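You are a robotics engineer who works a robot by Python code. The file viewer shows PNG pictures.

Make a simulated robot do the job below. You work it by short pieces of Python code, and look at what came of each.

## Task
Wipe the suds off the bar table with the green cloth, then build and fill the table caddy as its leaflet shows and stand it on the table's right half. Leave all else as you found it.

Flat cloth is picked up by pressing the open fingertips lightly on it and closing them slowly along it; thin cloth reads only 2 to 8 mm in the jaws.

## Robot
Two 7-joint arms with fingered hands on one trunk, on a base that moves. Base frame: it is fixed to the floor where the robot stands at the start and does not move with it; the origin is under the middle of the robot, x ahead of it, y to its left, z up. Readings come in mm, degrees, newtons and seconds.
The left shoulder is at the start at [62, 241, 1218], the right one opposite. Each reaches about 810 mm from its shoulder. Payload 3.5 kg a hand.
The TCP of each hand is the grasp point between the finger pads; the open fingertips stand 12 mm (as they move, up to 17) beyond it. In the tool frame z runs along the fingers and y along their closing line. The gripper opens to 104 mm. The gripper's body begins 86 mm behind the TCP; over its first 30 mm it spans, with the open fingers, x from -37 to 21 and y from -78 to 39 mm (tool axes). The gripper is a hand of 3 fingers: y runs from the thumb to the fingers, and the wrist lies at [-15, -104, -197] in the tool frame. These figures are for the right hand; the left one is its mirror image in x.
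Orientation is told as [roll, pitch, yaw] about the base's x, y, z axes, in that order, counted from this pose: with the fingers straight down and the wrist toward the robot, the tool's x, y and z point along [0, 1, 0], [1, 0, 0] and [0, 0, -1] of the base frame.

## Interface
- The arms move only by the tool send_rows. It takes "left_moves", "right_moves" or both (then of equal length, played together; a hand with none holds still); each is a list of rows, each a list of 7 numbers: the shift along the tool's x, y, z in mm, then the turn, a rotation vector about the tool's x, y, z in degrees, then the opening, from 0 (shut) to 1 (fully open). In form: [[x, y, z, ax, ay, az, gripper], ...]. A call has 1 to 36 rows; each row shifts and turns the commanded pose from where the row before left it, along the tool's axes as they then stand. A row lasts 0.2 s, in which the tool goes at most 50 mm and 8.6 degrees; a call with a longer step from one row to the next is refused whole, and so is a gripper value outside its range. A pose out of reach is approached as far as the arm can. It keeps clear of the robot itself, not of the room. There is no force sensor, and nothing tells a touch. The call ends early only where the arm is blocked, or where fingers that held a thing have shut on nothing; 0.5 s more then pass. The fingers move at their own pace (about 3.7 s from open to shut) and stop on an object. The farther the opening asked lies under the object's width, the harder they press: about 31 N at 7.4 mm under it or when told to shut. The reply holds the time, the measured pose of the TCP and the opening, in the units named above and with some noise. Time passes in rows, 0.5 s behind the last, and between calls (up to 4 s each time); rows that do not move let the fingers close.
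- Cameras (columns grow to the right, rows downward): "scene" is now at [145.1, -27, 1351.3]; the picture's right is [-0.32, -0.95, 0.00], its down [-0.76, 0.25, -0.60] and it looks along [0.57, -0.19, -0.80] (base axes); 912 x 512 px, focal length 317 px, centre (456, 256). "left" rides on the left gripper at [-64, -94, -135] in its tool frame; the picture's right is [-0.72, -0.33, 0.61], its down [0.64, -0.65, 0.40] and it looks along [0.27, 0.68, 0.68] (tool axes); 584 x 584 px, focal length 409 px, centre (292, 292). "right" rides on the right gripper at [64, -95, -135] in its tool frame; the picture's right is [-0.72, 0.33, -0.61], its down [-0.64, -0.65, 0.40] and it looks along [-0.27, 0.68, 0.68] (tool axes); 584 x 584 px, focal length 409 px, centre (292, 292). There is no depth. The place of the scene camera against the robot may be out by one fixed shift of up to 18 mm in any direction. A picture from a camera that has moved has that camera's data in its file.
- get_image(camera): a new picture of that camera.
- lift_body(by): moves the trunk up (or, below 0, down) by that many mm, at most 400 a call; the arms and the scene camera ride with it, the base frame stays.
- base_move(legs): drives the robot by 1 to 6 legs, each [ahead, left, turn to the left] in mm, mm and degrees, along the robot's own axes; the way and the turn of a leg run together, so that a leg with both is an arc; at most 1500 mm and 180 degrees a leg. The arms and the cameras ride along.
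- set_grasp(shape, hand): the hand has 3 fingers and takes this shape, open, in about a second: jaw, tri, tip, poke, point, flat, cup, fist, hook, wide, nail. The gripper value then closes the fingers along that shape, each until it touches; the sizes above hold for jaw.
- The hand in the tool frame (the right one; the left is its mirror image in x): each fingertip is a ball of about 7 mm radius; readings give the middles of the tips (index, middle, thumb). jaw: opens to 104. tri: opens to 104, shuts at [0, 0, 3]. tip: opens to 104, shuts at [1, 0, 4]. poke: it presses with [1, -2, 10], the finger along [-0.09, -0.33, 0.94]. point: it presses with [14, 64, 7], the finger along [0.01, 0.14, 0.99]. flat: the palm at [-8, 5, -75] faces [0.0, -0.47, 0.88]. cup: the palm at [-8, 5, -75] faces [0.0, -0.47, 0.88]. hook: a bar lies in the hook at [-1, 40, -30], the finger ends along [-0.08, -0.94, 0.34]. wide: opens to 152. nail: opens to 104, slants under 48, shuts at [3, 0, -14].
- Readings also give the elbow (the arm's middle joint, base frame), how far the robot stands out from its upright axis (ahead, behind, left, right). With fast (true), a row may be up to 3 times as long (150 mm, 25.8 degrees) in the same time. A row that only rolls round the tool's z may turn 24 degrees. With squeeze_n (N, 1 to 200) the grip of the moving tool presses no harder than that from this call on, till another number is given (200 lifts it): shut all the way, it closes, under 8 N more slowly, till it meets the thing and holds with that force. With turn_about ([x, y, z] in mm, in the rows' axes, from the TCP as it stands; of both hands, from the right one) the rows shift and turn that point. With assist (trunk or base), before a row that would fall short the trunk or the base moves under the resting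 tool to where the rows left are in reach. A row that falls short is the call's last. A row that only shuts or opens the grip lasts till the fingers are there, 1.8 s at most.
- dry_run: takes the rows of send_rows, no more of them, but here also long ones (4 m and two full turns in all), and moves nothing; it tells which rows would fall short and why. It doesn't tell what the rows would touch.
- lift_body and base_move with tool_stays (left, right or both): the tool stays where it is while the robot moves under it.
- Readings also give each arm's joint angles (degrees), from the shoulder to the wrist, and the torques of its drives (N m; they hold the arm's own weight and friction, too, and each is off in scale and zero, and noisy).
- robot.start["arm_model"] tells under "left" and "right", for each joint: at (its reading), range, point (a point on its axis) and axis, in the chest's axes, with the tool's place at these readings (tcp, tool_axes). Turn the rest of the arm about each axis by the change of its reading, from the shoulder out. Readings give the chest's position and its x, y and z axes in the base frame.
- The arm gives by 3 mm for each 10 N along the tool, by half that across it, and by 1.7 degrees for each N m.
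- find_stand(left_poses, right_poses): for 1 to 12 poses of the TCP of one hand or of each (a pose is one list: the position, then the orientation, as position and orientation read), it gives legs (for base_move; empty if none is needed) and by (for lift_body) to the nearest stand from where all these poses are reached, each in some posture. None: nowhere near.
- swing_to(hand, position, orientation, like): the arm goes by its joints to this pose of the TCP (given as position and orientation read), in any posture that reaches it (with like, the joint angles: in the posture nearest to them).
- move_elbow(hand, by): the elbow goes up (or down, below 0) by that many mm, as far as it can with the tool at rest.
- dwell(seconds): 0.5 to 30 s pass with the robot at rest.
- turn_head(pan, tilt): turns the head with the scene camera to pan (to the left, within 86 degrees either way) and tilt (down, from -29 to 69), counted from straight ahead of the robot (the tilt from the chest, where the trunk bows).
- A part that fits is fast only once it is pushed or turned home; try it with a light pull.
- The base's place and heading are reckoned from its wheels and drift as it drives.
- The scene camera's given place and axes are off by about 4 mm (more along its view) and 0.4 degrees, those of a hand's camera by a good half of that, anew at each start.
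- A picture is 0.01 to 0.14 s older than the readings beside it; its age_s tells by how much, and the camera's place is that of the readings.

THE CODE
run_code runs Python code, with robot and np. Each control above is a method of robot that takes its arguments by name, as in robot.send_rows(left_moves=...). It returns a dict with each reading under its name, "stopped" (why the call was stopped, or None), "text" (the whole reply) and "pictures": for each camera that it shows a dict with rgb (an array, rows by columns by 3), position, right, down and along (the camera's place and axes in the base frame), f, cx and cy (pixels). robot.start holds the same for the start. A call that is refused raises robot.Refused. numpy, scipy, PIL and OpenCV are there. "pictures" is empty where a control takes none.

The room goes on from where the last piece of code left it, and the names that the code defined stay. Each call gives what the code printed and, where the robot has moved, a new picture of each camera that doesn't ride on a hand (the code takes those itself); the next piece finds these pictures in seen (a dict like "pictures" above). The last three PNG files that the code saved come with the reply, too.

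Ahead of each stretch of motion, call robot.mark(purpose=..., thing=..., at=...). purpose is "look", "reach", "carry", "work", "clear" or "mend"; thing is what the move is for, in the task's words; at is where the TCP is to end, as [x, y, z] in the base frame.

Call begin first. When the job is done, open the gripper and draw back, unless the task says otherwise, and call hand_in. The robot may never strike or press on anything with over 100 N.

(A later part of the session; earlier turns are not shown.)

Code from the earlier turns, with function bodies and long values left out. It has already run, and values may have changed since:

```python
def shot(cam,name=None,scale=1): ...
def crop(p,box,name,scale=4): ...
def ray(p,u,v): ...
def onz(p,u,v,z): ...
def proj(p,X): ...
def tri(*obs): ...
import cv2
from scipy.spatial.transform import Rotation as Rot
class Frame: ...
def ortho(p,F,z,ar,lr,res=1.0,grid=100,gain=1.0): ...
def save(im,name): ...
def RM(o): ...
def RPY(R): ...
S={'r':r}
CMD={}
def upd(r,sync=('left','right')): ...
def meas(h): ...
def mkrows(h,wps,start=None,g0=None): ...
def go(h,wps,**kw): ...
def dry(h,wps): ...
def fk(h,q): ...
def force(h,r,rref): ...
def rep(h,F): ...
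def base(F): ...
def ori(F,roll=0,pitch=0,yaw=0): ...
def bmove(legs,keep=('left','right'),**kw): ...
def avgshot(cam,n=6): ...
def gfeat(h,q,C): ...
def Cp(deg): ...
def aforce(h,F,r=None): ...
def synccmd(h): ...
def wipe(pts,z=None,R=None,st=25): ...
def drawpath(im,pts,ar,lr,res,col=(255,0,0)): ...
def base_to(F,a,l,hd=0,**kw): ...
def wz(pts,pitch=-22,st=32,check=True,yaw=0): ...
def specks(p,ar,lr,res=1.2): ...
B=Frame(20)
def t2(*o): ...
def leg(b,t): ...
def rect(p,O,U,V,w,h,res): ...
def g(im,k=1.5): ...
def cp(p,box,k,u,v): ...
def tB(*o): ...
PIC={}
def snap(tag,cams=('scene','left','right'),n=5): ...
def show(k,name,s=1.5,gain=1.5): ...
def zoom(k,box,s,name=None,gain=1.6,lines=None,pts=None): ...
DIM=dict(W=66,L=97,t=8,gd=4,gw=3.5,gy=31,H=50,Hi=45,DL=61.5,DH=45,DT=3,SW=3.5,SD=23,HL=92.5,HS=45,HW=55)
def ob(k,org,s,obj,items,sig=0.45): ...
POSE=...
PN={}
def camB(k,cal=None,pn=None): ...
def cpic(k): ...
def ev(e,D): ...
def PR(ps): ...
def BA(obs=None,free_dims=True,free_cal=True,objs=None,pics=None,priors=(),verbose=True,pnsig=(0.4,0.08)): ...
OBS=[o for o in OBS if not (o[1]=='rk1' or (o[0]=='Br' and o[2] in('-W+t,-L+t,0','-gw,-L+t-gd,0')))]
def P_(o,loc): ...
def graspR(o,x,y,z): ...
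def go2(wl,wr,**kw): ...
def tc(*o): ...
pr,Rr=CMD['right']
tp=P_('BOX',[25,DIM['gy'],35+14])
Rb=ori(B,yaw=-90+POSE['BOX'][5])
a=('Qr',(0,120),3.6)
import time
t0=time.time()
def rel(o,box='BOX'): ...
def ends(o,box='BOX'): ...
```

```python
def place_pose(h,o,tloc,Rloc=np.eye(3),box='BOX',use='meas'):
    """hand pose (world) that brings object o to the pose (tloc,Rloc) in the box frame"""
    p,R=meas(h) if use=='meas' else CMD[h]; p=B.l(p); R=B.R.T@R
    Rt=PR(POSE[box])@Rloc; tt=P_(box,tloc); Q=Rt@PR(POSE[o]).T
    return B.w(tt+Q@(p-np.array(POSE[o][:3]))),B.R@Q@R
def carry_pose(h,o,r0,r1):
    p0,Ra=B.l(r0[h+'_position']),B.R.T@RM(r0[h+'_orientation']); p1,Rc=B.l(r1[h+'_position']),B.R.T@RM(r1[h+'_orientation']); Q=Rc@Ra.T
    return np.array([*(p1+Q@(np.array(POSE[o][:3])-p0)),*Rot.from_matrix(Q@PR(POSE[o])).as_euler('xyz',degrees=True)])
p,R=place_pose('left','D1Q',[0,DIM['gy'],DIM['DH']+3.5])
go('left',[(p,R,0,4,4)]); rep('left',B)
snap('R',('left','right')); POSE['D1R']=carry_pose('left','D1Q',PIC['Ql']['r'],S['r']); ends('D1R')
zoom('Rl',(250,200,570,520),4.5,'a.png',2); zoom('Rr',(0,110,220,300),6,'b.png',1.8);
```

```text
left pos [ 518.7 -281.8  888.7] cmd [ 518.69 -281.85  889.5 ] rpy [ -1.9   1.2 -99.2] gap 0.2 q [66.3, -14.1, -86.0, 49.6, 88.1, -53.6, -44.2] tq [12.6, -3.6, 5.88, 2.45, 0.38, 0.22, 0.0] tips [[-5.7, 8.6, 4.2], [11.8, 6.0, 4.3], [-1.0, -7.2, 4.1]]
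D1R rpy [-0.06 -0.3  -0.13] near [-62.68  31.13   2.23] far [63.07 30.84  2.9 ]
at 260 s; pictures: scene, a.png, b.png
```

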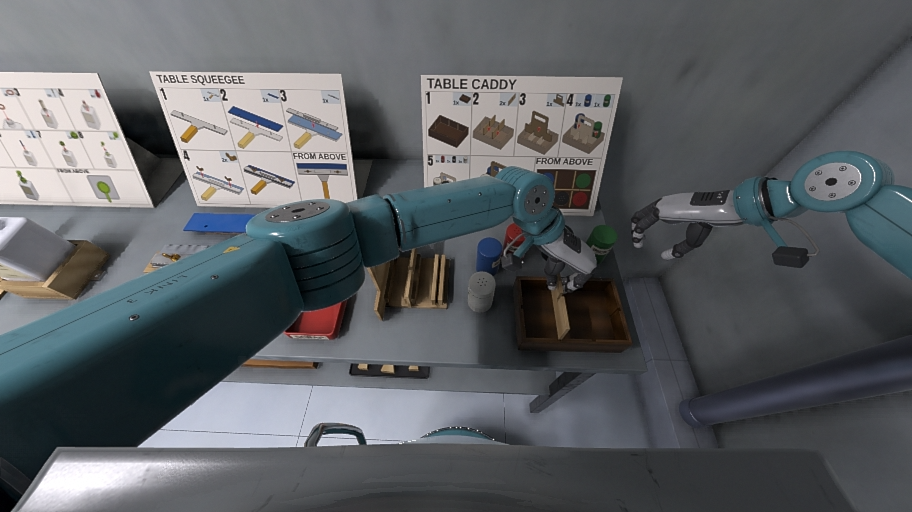

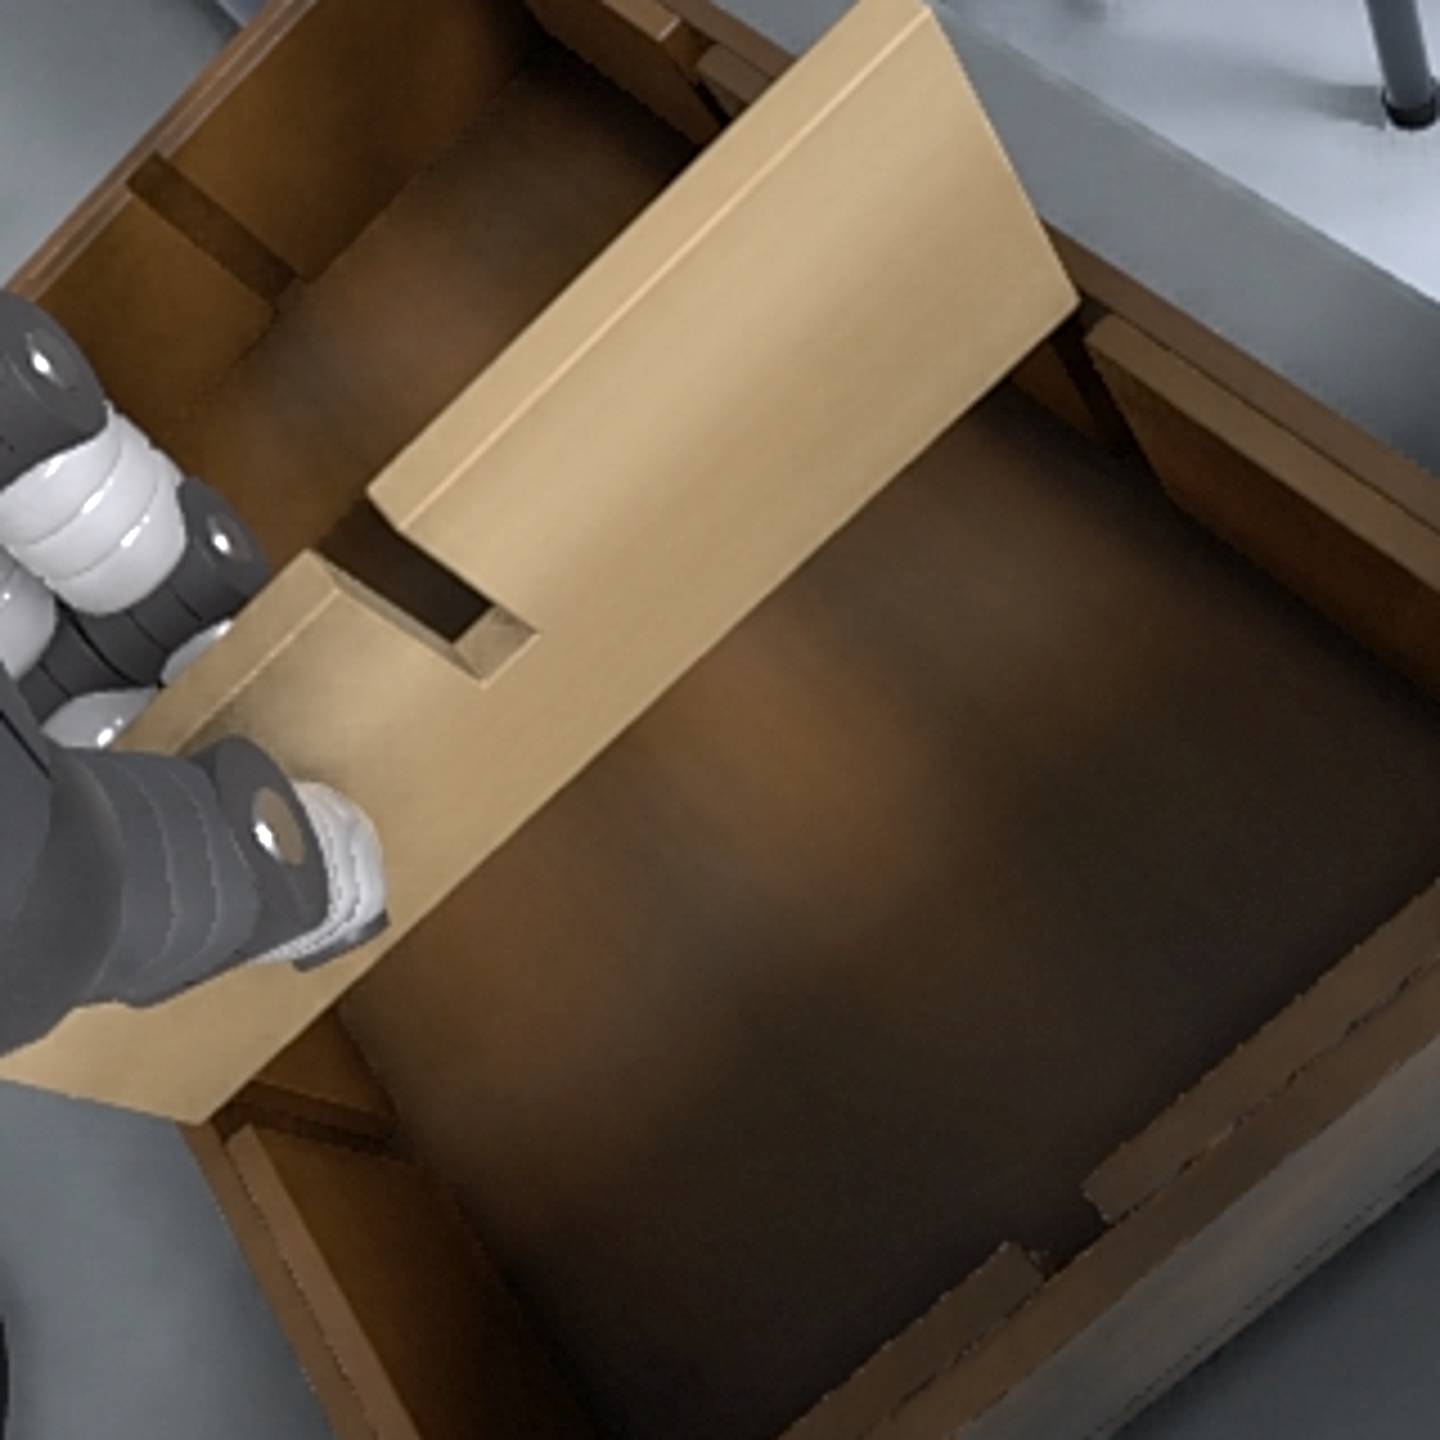

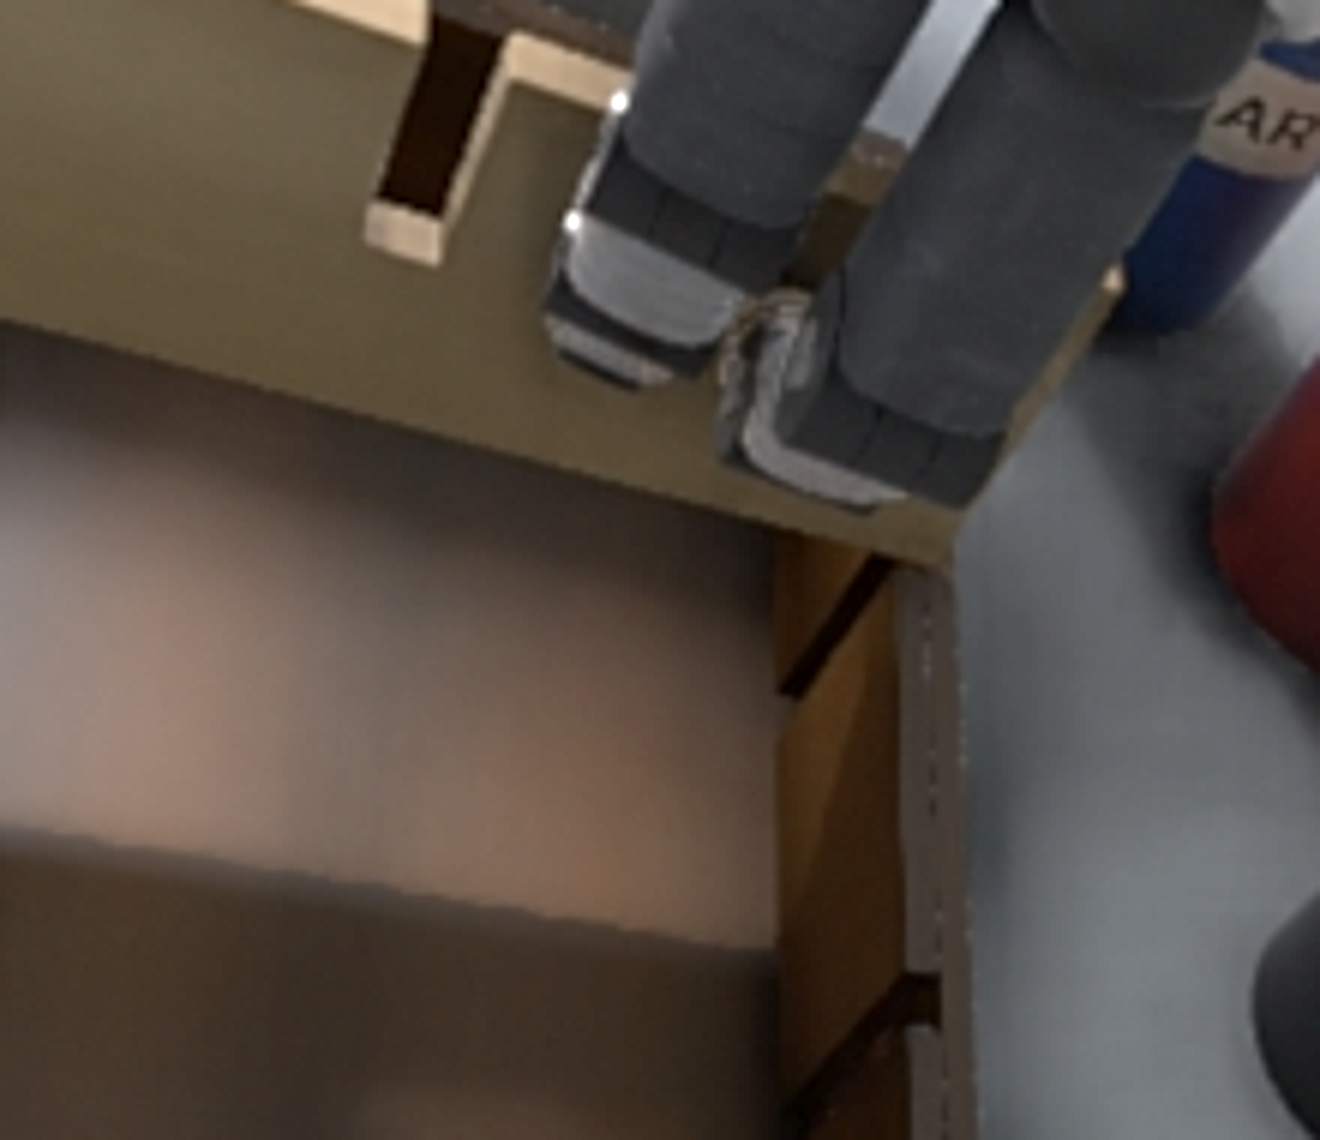

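```python
a=('Rl',(250,200),4.5)
ob(*a,'D1R',[('-DL,DT,0',931,3),('-DL,DT,-DH',1082,301),('DL,DT,-DH',202,1124),('SW,-DT,0',308,548),('SW,DT,0',340,586),('-SW,-DT,0',366,489),('-SW,DT,0',399,529),('SW,DT,-SD',484,685),('-SW,DT,-SD',540,631)])
ob(*a,'BOX',[('gw,-L+t,0',123,184),('-gw,-L+t,0',159,150),('-W+t,gy+gw,0',1084,338),('-W+t-gd,gy+gw,0',1114,312),('W-t,gy+gw,0',250,1125),('W-t+gd,gy+gw,0',225,1144),('gw,L-t,0',1009,1241),('gw,L-t+gd,0',1046,1281),('-gw,L-t,0',1079,1186),('-gw,L-t+gd,0',1113,1225),('-W+t,-gy-gw,0',660,39),('-W+t-gd,-gy-gw,0',682,15),('-W+t,-gy+gw,0',694,68),('-W+t-gd,-gy+gw,0',717,43)])
a=('Rr',(0,110),6)
ob(*a,'D1R',[('SW,-DT,-SD',440,267),('-SW,-DT,-SD',362,243),('SW,-DT,0',512,77),('-SW,-DT,0',425,48),('DL,-DT,0',1124,292)])
ob(*a,'BOX',[('W-t,-gy+gw,0',906,972),('W-t+gd,-gy+gw,0',940,974),('W-t+gd,-gy-gw,0',941,1026),('W-t,-gy-gw,0',907,1024),('W-t,gy-gw,0',893,568)])
PN['Rr']=PN['Qr'].copy()
BA(verbose=False); ends('D1R'); ends('D1Q'); print(DIM['gy'],PN['Rl'],PN['Rr'],POSE['BOX'])
```

```text
D1R rpy [-0.15 -0.22  0.11] near [-62.32  29.85   2.82] far [63.44 30.1   3.31]
D1Q rpy [-1.48 -2.22  7.6 ] near [-60.4   17.31   9.08] far [64.16 33.92 13.94]
30.90935875291789 [ 0.12  0.08  0.34 -0.07  0.03  0.01] [-0.18  0.15  0.06 -0.04 -0.04  0.01] [ 492.01 -312.03  850.13   -0.19   -0.09   -1.64]
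at 260 s; pictures: none, as the robot has not moved
```

```python
def nudge(h,d,st=2,box='BOX',n=1):
    p,R=CMD[h]; return go(h,[(p+B.w(PR(POSE[box])@np.array(d,float)),None,None,st,n)])
robot.mark(purpose="work",thing="slide first divider into its grooves",at=B.w(P_('BOX',[25,DIM['gy'],-5])).tolist())
rR=S['r']
nudge('left',[-0.55,0.93,-1.5]); POSE['tmp']=carry_pose('left','D1R',rR,S['r']); ends('tmp')
t,R=rel('tmp'); bot=t+R@[0,0,-DIM['DH']]
e=np.array([0-bot[0],DIM['gy']-bot[1]]); print(e)
p,_=CMD['left']; Rw=B.R@PR(POSE['BOX'])
go('left',[(p+Rw@[e[0]*.7,e[1]*.7,-1],None,0,2),(p+Rw@[e[0]*.7,e[1]*.7,-6],None,0,1.7)])
POSE['tmp']=carry_pose('left','D1R',rR,S['r']); ends('tmp'); rep('left',B); print(aforce('left',B))
snap('S',('left','right'),3)
zoom('Sl',(250,200,570,520),4.5,'a.png',2); zoom('Sr',(0,110,220,300),4,'b.png',1.8);
```

```text
tmp rpy [-0.05 -0.23  0.21] near [-61.55  31.72   1.61] far [64.2  32.19  2.12]
[-1.32 -1.05]
tmp rpy [-0.12 -0.02  0.22] near [-62.1   31.09  -3.07] far [63.65 31.56 -3.02]
left pos [ 519.08 -280.45  882.5 ] cmd [ 517.23 -281.64  882.  ] rpy [ -2.1   1.2 -99.1] gap 0.2 q [65.3, -14.4, -86.0, 48.5, 87.8, -53.1, -45.1] tq [11.76, -4.67, 5.53, 2.27, 0.33, 0.24, -0.03] tips [[-6.2, 8.2, 3.9], [10.9, 5.9, 4.1], [0.4, -9.4, 3.4]]
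[0.09 0.62 0.39]
at 262 s; pictures: scene, a.png, b.png
```

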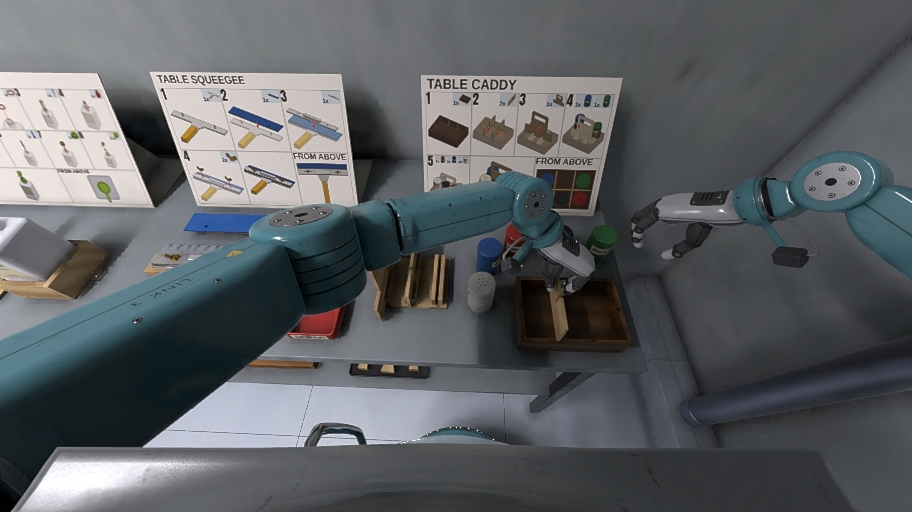

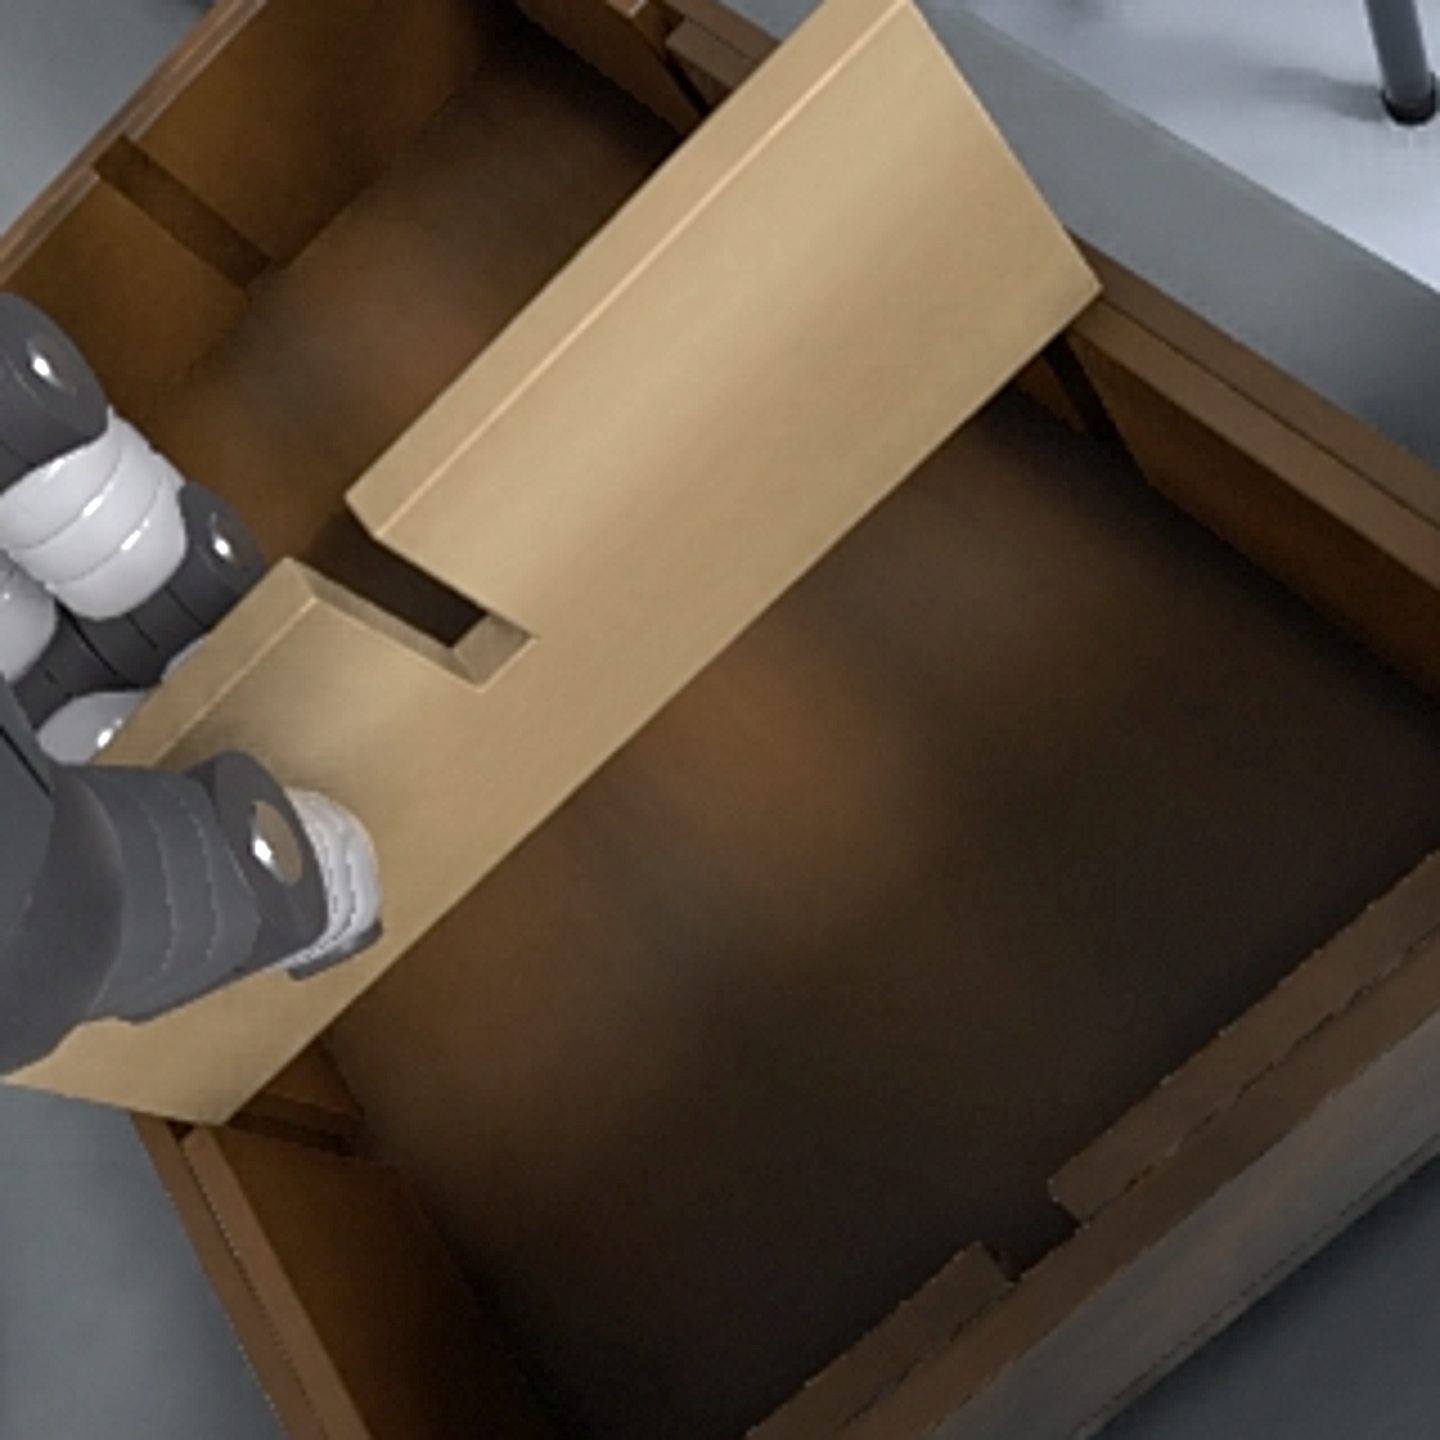

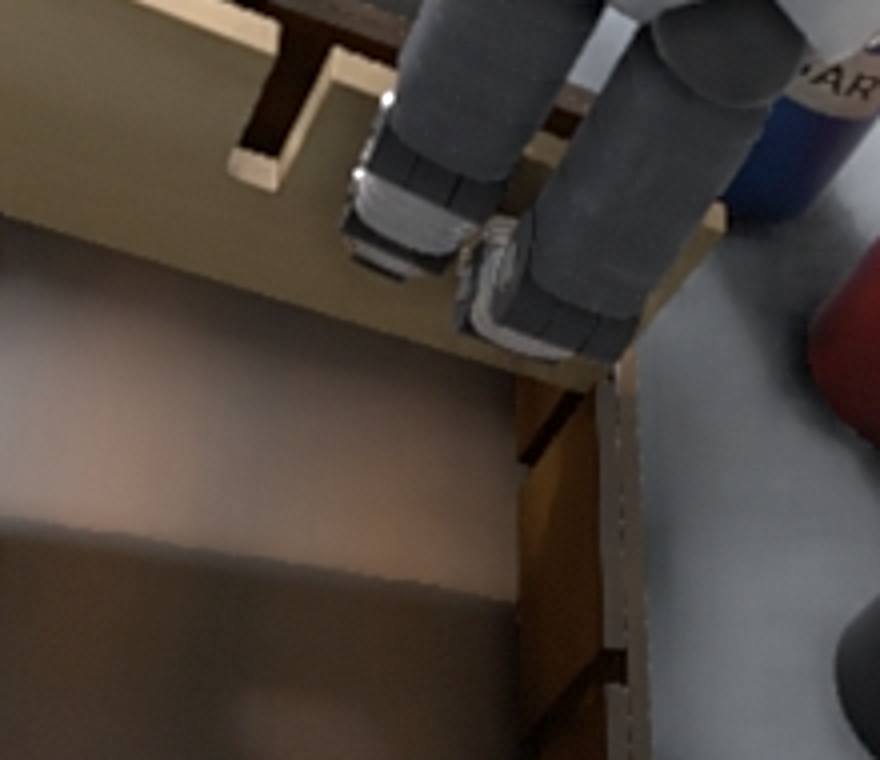

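```python
a=('Sl',(250,200),4.5)
ob(*a,'D1S',[('-DL,DT,-DH',1103,288),('SW,-DT,0',286,557),('SW,DT,0',317,598),('-SW,-DT,0',344,498),('-SW,DT,0',376,540),('SW,DT,-SD',480,690),('-SW,DT,-SD',537,635)])
ob(*a,'BOX',[('gw,-L+t,0',91,164),('-gw,-L+t,0',128,131),('W-t+gd,gy+gw,0',181,1139),('gw,L-t,0',979,1240),('gw,L-t+gd,0',1014,1282),('-gw,L-t,0',1046,1184),('-gw,L-t+gd,0',1082,1224),('-W+t,-gy-gw,0',631,15),('-W+t,-gy+gw,0',665,42),('-W+t-gd,-gy+gw,0',687,18)])
a=('Sr',(0,110),4)
ob(*a,'D1S',[('SW,-DT,-SD',277,192),('-SW,-DT,-SD',226,174),('SW,-DT,0',338,77),('-SW,-DT,0',279,55),('DL,-DT,0',728,234)])
POSE['D1S']=POSE['tmp'].copy(); PN['Sr']=PN['Rr'].copy()
BA(obs=[o for o in OBS if o[0] in('Sl','Sr')],objs=['D1S'],pics=['Sl'],free_dims=False,free_cal=False); ends('D1S')
```

```text
rms px 0.45042568858578796
P D1S [ 493.77 -281.13  899.27    0.97    2.84   -3.08] +- [0.09 0.14 0.14 0.38 0.16 0.27]
N Sl [ 0.17 -0.37  0.38 -0.02  0.08 -0.01] +- [0.24 0.25 0.2  0.06 0.07 0.06]
  out ('Sl', 'BOX', 'gw,-L+t,0') [1.29 1.52]
D1S rpy [ 1.16  2.93 -1.42] near [-64.42  33.43   1.18] far [61.13 30.31 -5.26]
at 262 s; pictures: none, as the robot has not moved
```

```python
def turn_about(h,piv,rpy,d,box='BOX'):
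    p,R=CMD[h]; Rw=B.R@PR(POSE[box]); Q=Rw@Rot.from_euler('xyz',rpy,degrees=True).as_matrix()@Rw.T; c=B.w(P_(box,piv))
    return c+Q@(p-c)+Rw@np.array(d,float),Q@R
rS=S['r']
p,R=turn_about('left',[61,30.3,-5],[-0.5,0,1.4],[1.3,0.0,0])
go('left',[(p,R,0,1,3),(p+[0,0,-3],R,0,1.5)])
POSE['tmp']=carry_pose('left','D1S',rS,S['r']); ends('tmp'); rep('left',B)
snap('T',('left','right'),3)
zoom('Tl',(250,200,570,520),4.5,'a.png',2); zoom('Tr',(0,110,220,300),4,'b.png',1.8);
```

```text
tmp rpy [ 0.65  2.88 -0.15] near [-64.94  30.13  -3.29] far [60.66 29.8  -9.62]
left pos [ 518.52 -281.42  878.1 ] cmd [ 518.5  -282.24  878.99] rpy [ -2.    0.7 -97.8] gap 0.2 q [64.8, -13.9, -86.0, 49.0, 87.2, -52.0, -43.9] tq [11.88, -4.24, 5.71, 2.48, 0.35, 0.24, -0.03] tips [[-5.0, 8.1, 4.5], [10.6, 5.7, 2.6], [0.4, -9.4, 3.4]]
at 263 s; pictures: scene, a.png, b.png
```

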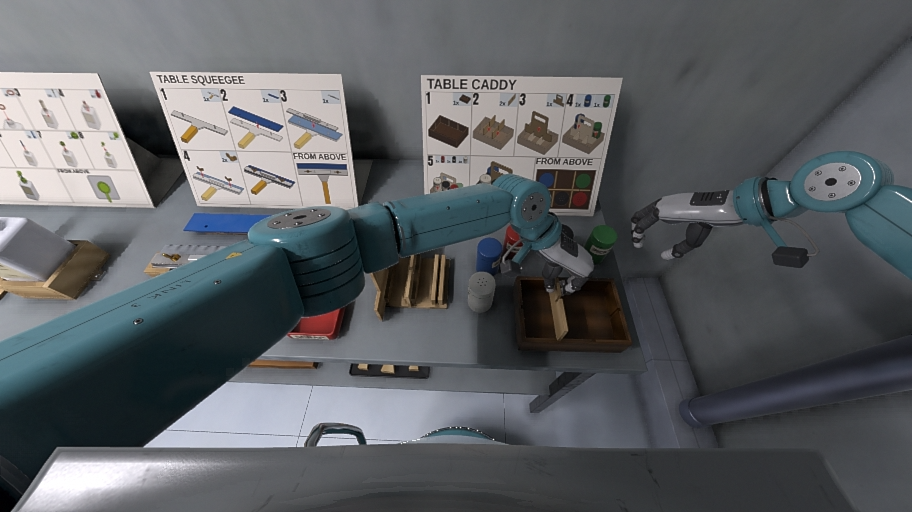

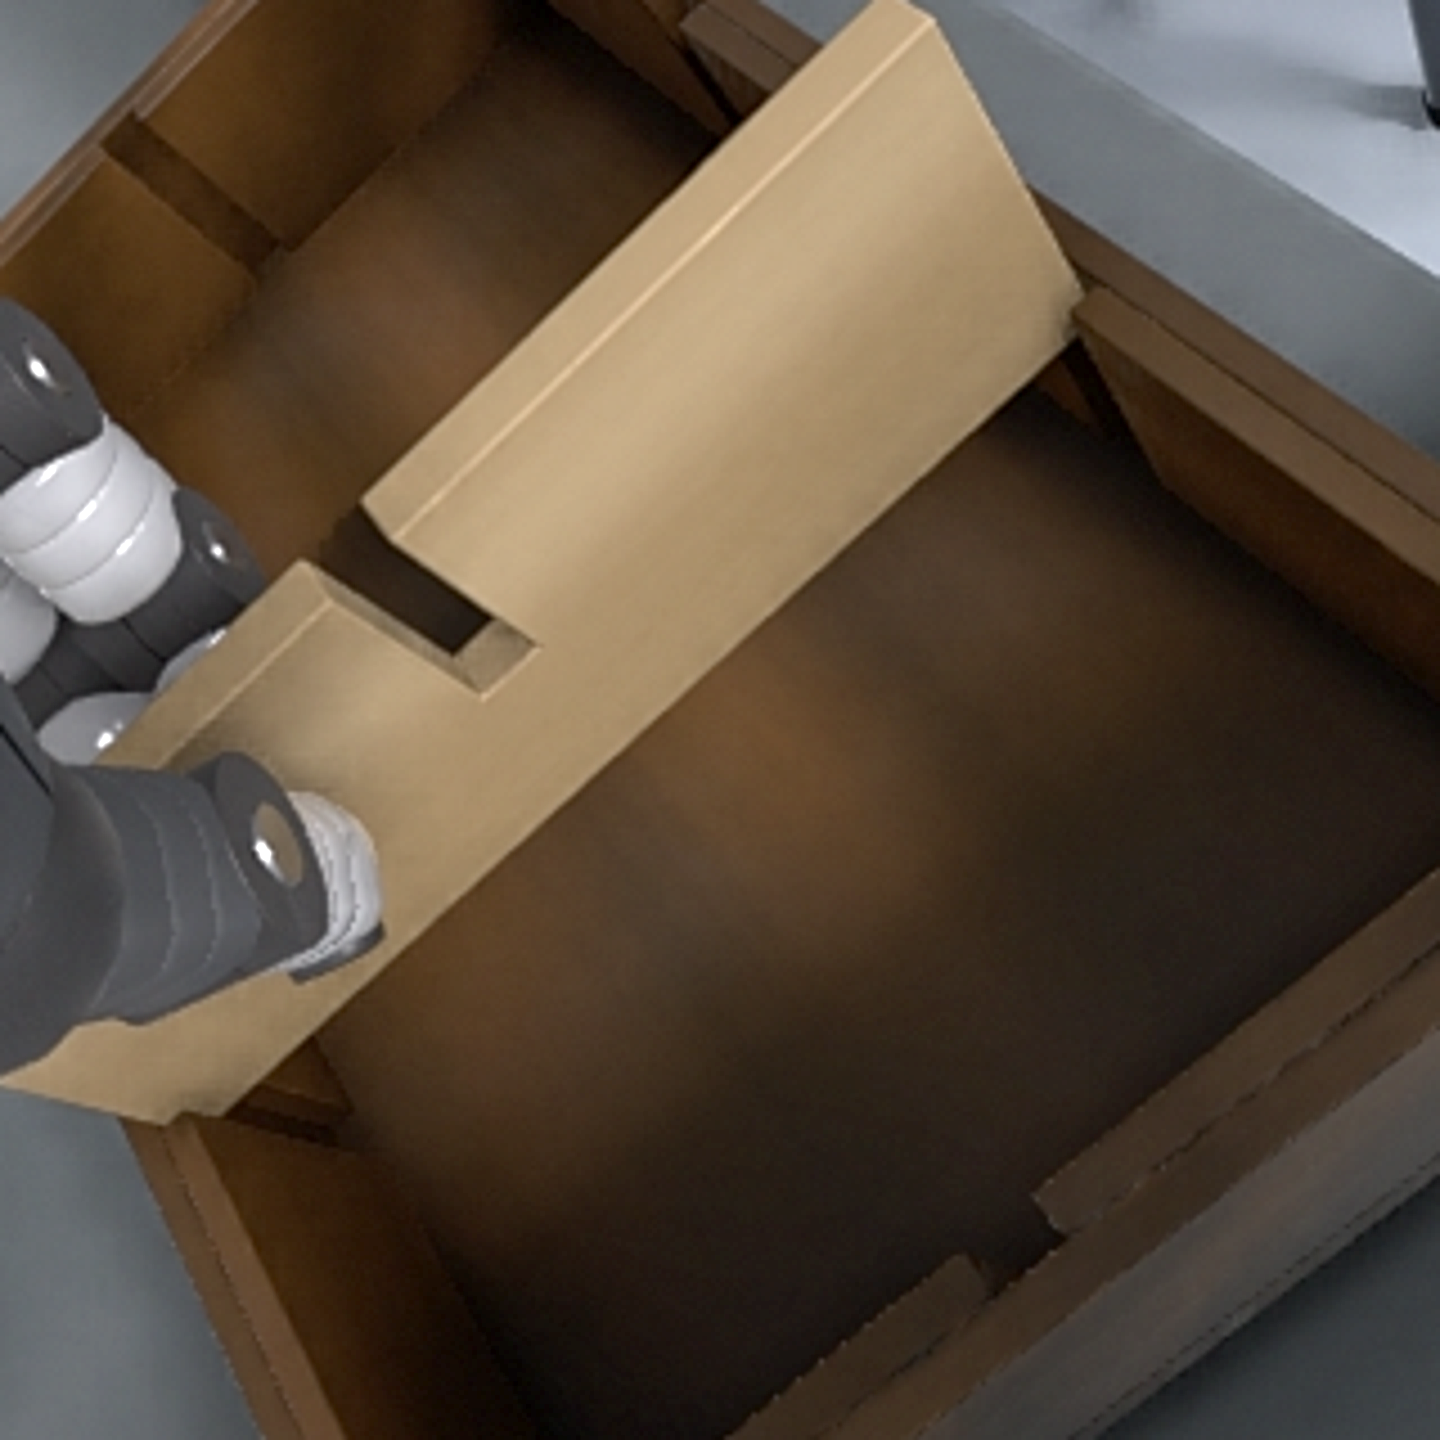

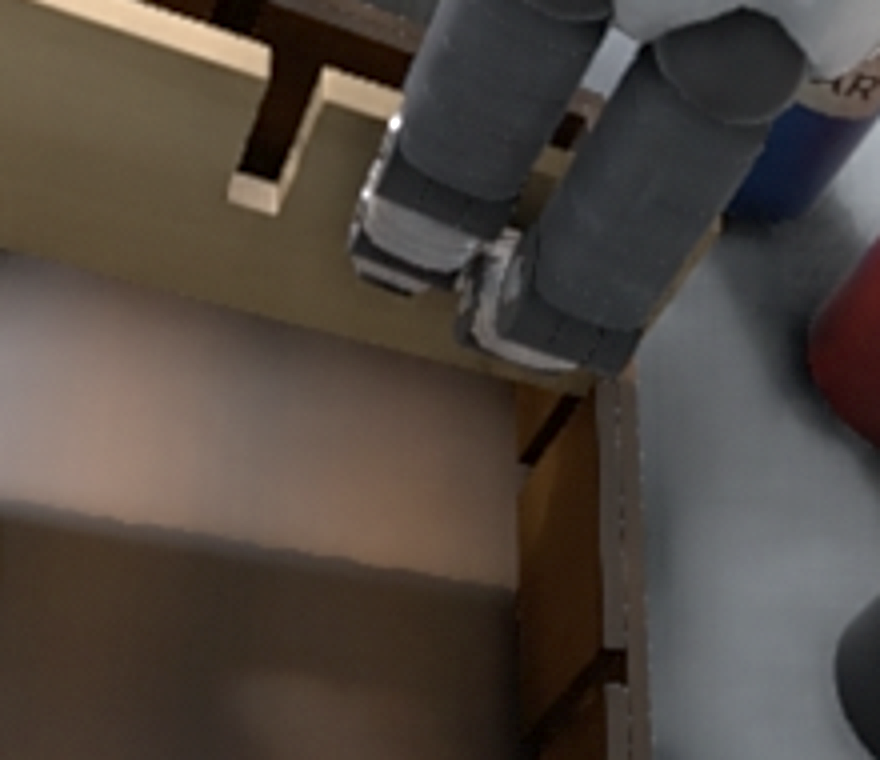

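```python
rT=S['r']
for dz,st in ((-15,3),(-14,3),(-5.5,2)):
    nudge('left',[0.2,0.1,dz],st); f=B.l(force('left',S['r'],rT)); print(B.l(S['r']['left_position']),B.l(CMD['left'][0]),f,S['r']['left_fingertips'])
    if np.linalg.norm(f)>7: break
snap('U',('left','right','scene'),3)
zoom('Ul',(200,170,584,554),3.5,'a.png',2); zoom('Ur',(0,110,300,420),3.5,'b.png',1.8);
```

```text
[ 520.38 -281.56  863.9 ] [ 518.73 -282.2   863.99] [0.19 0.29 0.78] [[-5.0, 8.1, 4.5], [10.6, 5.7, 2.6], [0.4, -9.4, 3.4]]
[ 519.11 -280.67  849.2 ] [ 518.95 -282.15  849.99] [0.56 0.93 0.77] [[-5.0, 8.1, 4.5], [10.6, 5.7, 2.6], [0.4, -9.4, 3.4]]
[ 520.17 -281.27  843.9 ] [ 519.16 -282.08  844.49] [0.74 0.86 1.01] [[-5.0, 8.1, 4.5], [10.6, 5.7, 2.6], [0.4, -9.4, 3.4]]
at 267 s; pictures: scene, a.png, b.png
```

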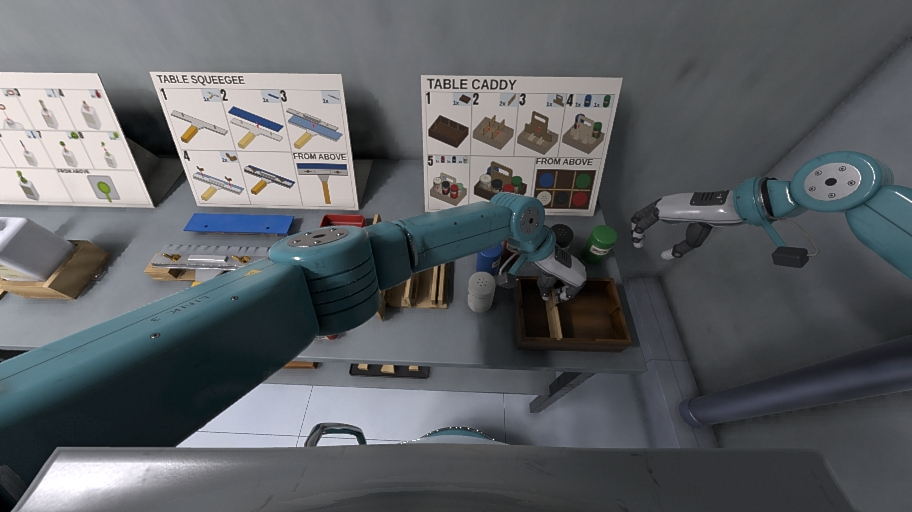

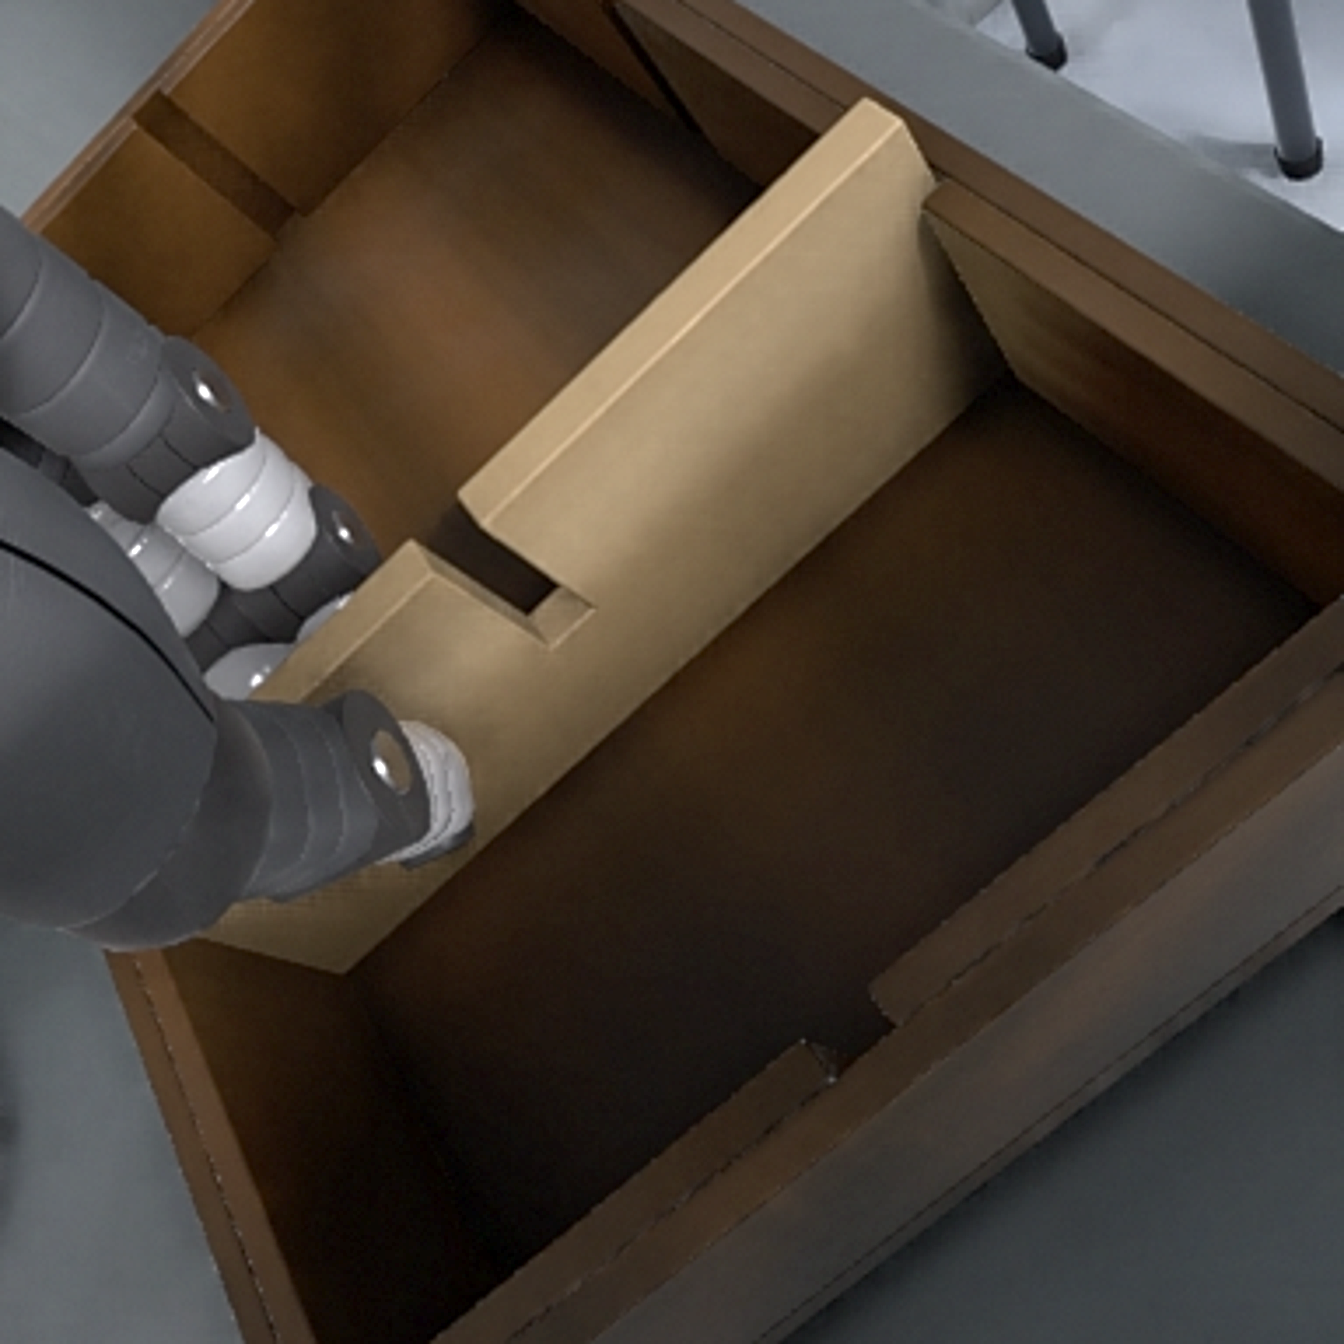

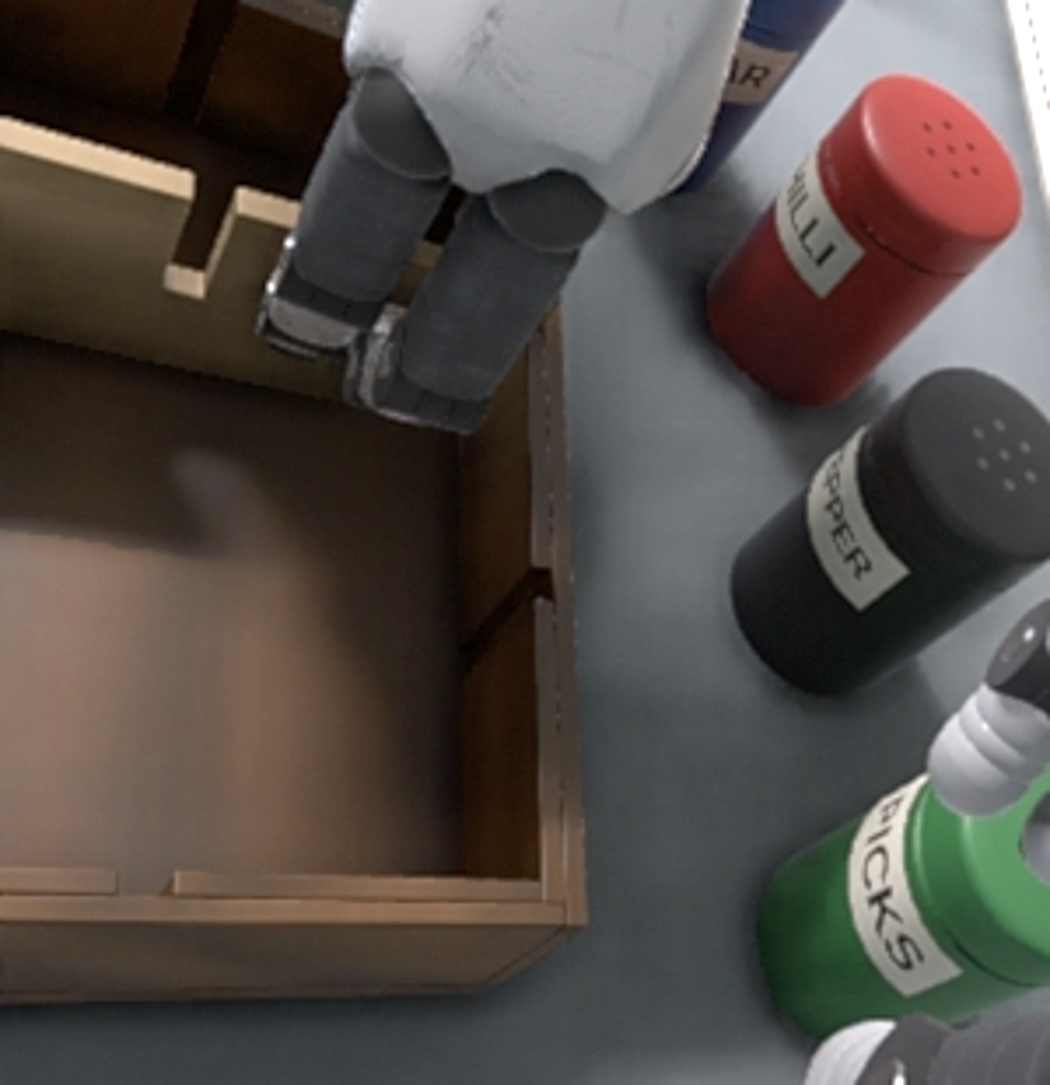

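```python
def track(k0,k1,pts,w=10,sr=25):
    a=cv2.cvtColor(PIC[k0]['rgb'],cv2.COLOR_RGB2GRAY).astype(np.float32); b=cv2.cvtColor(PIC[k1]['rgb'],cv2.COLOR_RGB2GRAY).astype(np.float32); out=[]
    for u,v in pts:
        t=cv2.getRectSubPix(a,(2*w+1,2*w+1),(u-.5,v-.5)); s_=cv2.getRectSubPix(b,(2*(w+sr)+1,)*2,(u-.5,v-.5))
        m=cv2.matchTemplate(s_,t,cv2.TM_CCOEFF_NORMED); j,i=np.unravel_index(m[1:-1,1:-1].argmax(),m[1:-1,1:-1].shape); j+=1;i+=1
        gx=(m[j,i+1]-m[j,i-1])/2; gy_=(m[j+1,i]-m[j-1,i])/2; H=np.array([[m[j,i+1]+m[j,i-1]-2*m[j,i],(m[j+1,i+1]+m[j-1,i-1]-m[j+1,i-1]-m[j-1,i+1])/4],[0,m[j+1,i]+m[j-1,i]-2*m[j,i]]]); H[1,0]=H[0,1]
        d=np.clip(-np.linalg.lstsq(H,[gx,gy_],rcond=None)[0],-1,1); out.append([i-sr+d[0],j-sr+d[1],m[j,i]])
    return np.array(out)
for i,dz in enumerate((-3,-2.5,-2.5)):
    nudge('left',[0,0,dz],1.5); f=B.l(force('left',S['r'],rT)); print(B.l(S['r']['left_position']),B.l(CMD['left'][0]),f,S['r']['left_fingertips'])
    snap('V',('left','right'),2); print(track('Ur','Vr',[(53,190),(60,165),(155,277)]).ravel(),track('Ul','Vl',[(450,203),(360,347)]).ravel())
    if np.linalg.norm(f)>6: break
zoom('Vl',(200,170,584,554),3.5,'a.png',2);
```

```text
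[ 520.11 -281.14  843.  ] [ 519.17 -282.09  841.49] [-0.33  0.6   5.36] [[-5.0, 8.1, 4.5], [10.6, 5.7, 2.6], [0.4, -9.4, 3.4]]
[0.82 0.58 0.98 0.93 0.68 0.99 0.42 0.22 0.98] [ 0.6  -0.5   0.97 -0.12 -0.22  0.99]
[ 519.18 -281.66  843.4 ] [ 519.17 -282.1   838.99] [-0.14  1.85 10.7 ] [[-4.6, 7.1, 3.4], [10.6, 5.7, 2.6], [0.4, -9.4, 3.4]]
[1.02 1.27 0.99 1.16 1.64 0.99 0.72 0.48 0.98] [ 0.1  -1.54  0.97 -0.58 -0.35  0.99]
at 268 s; pictures: scene, a.png
```

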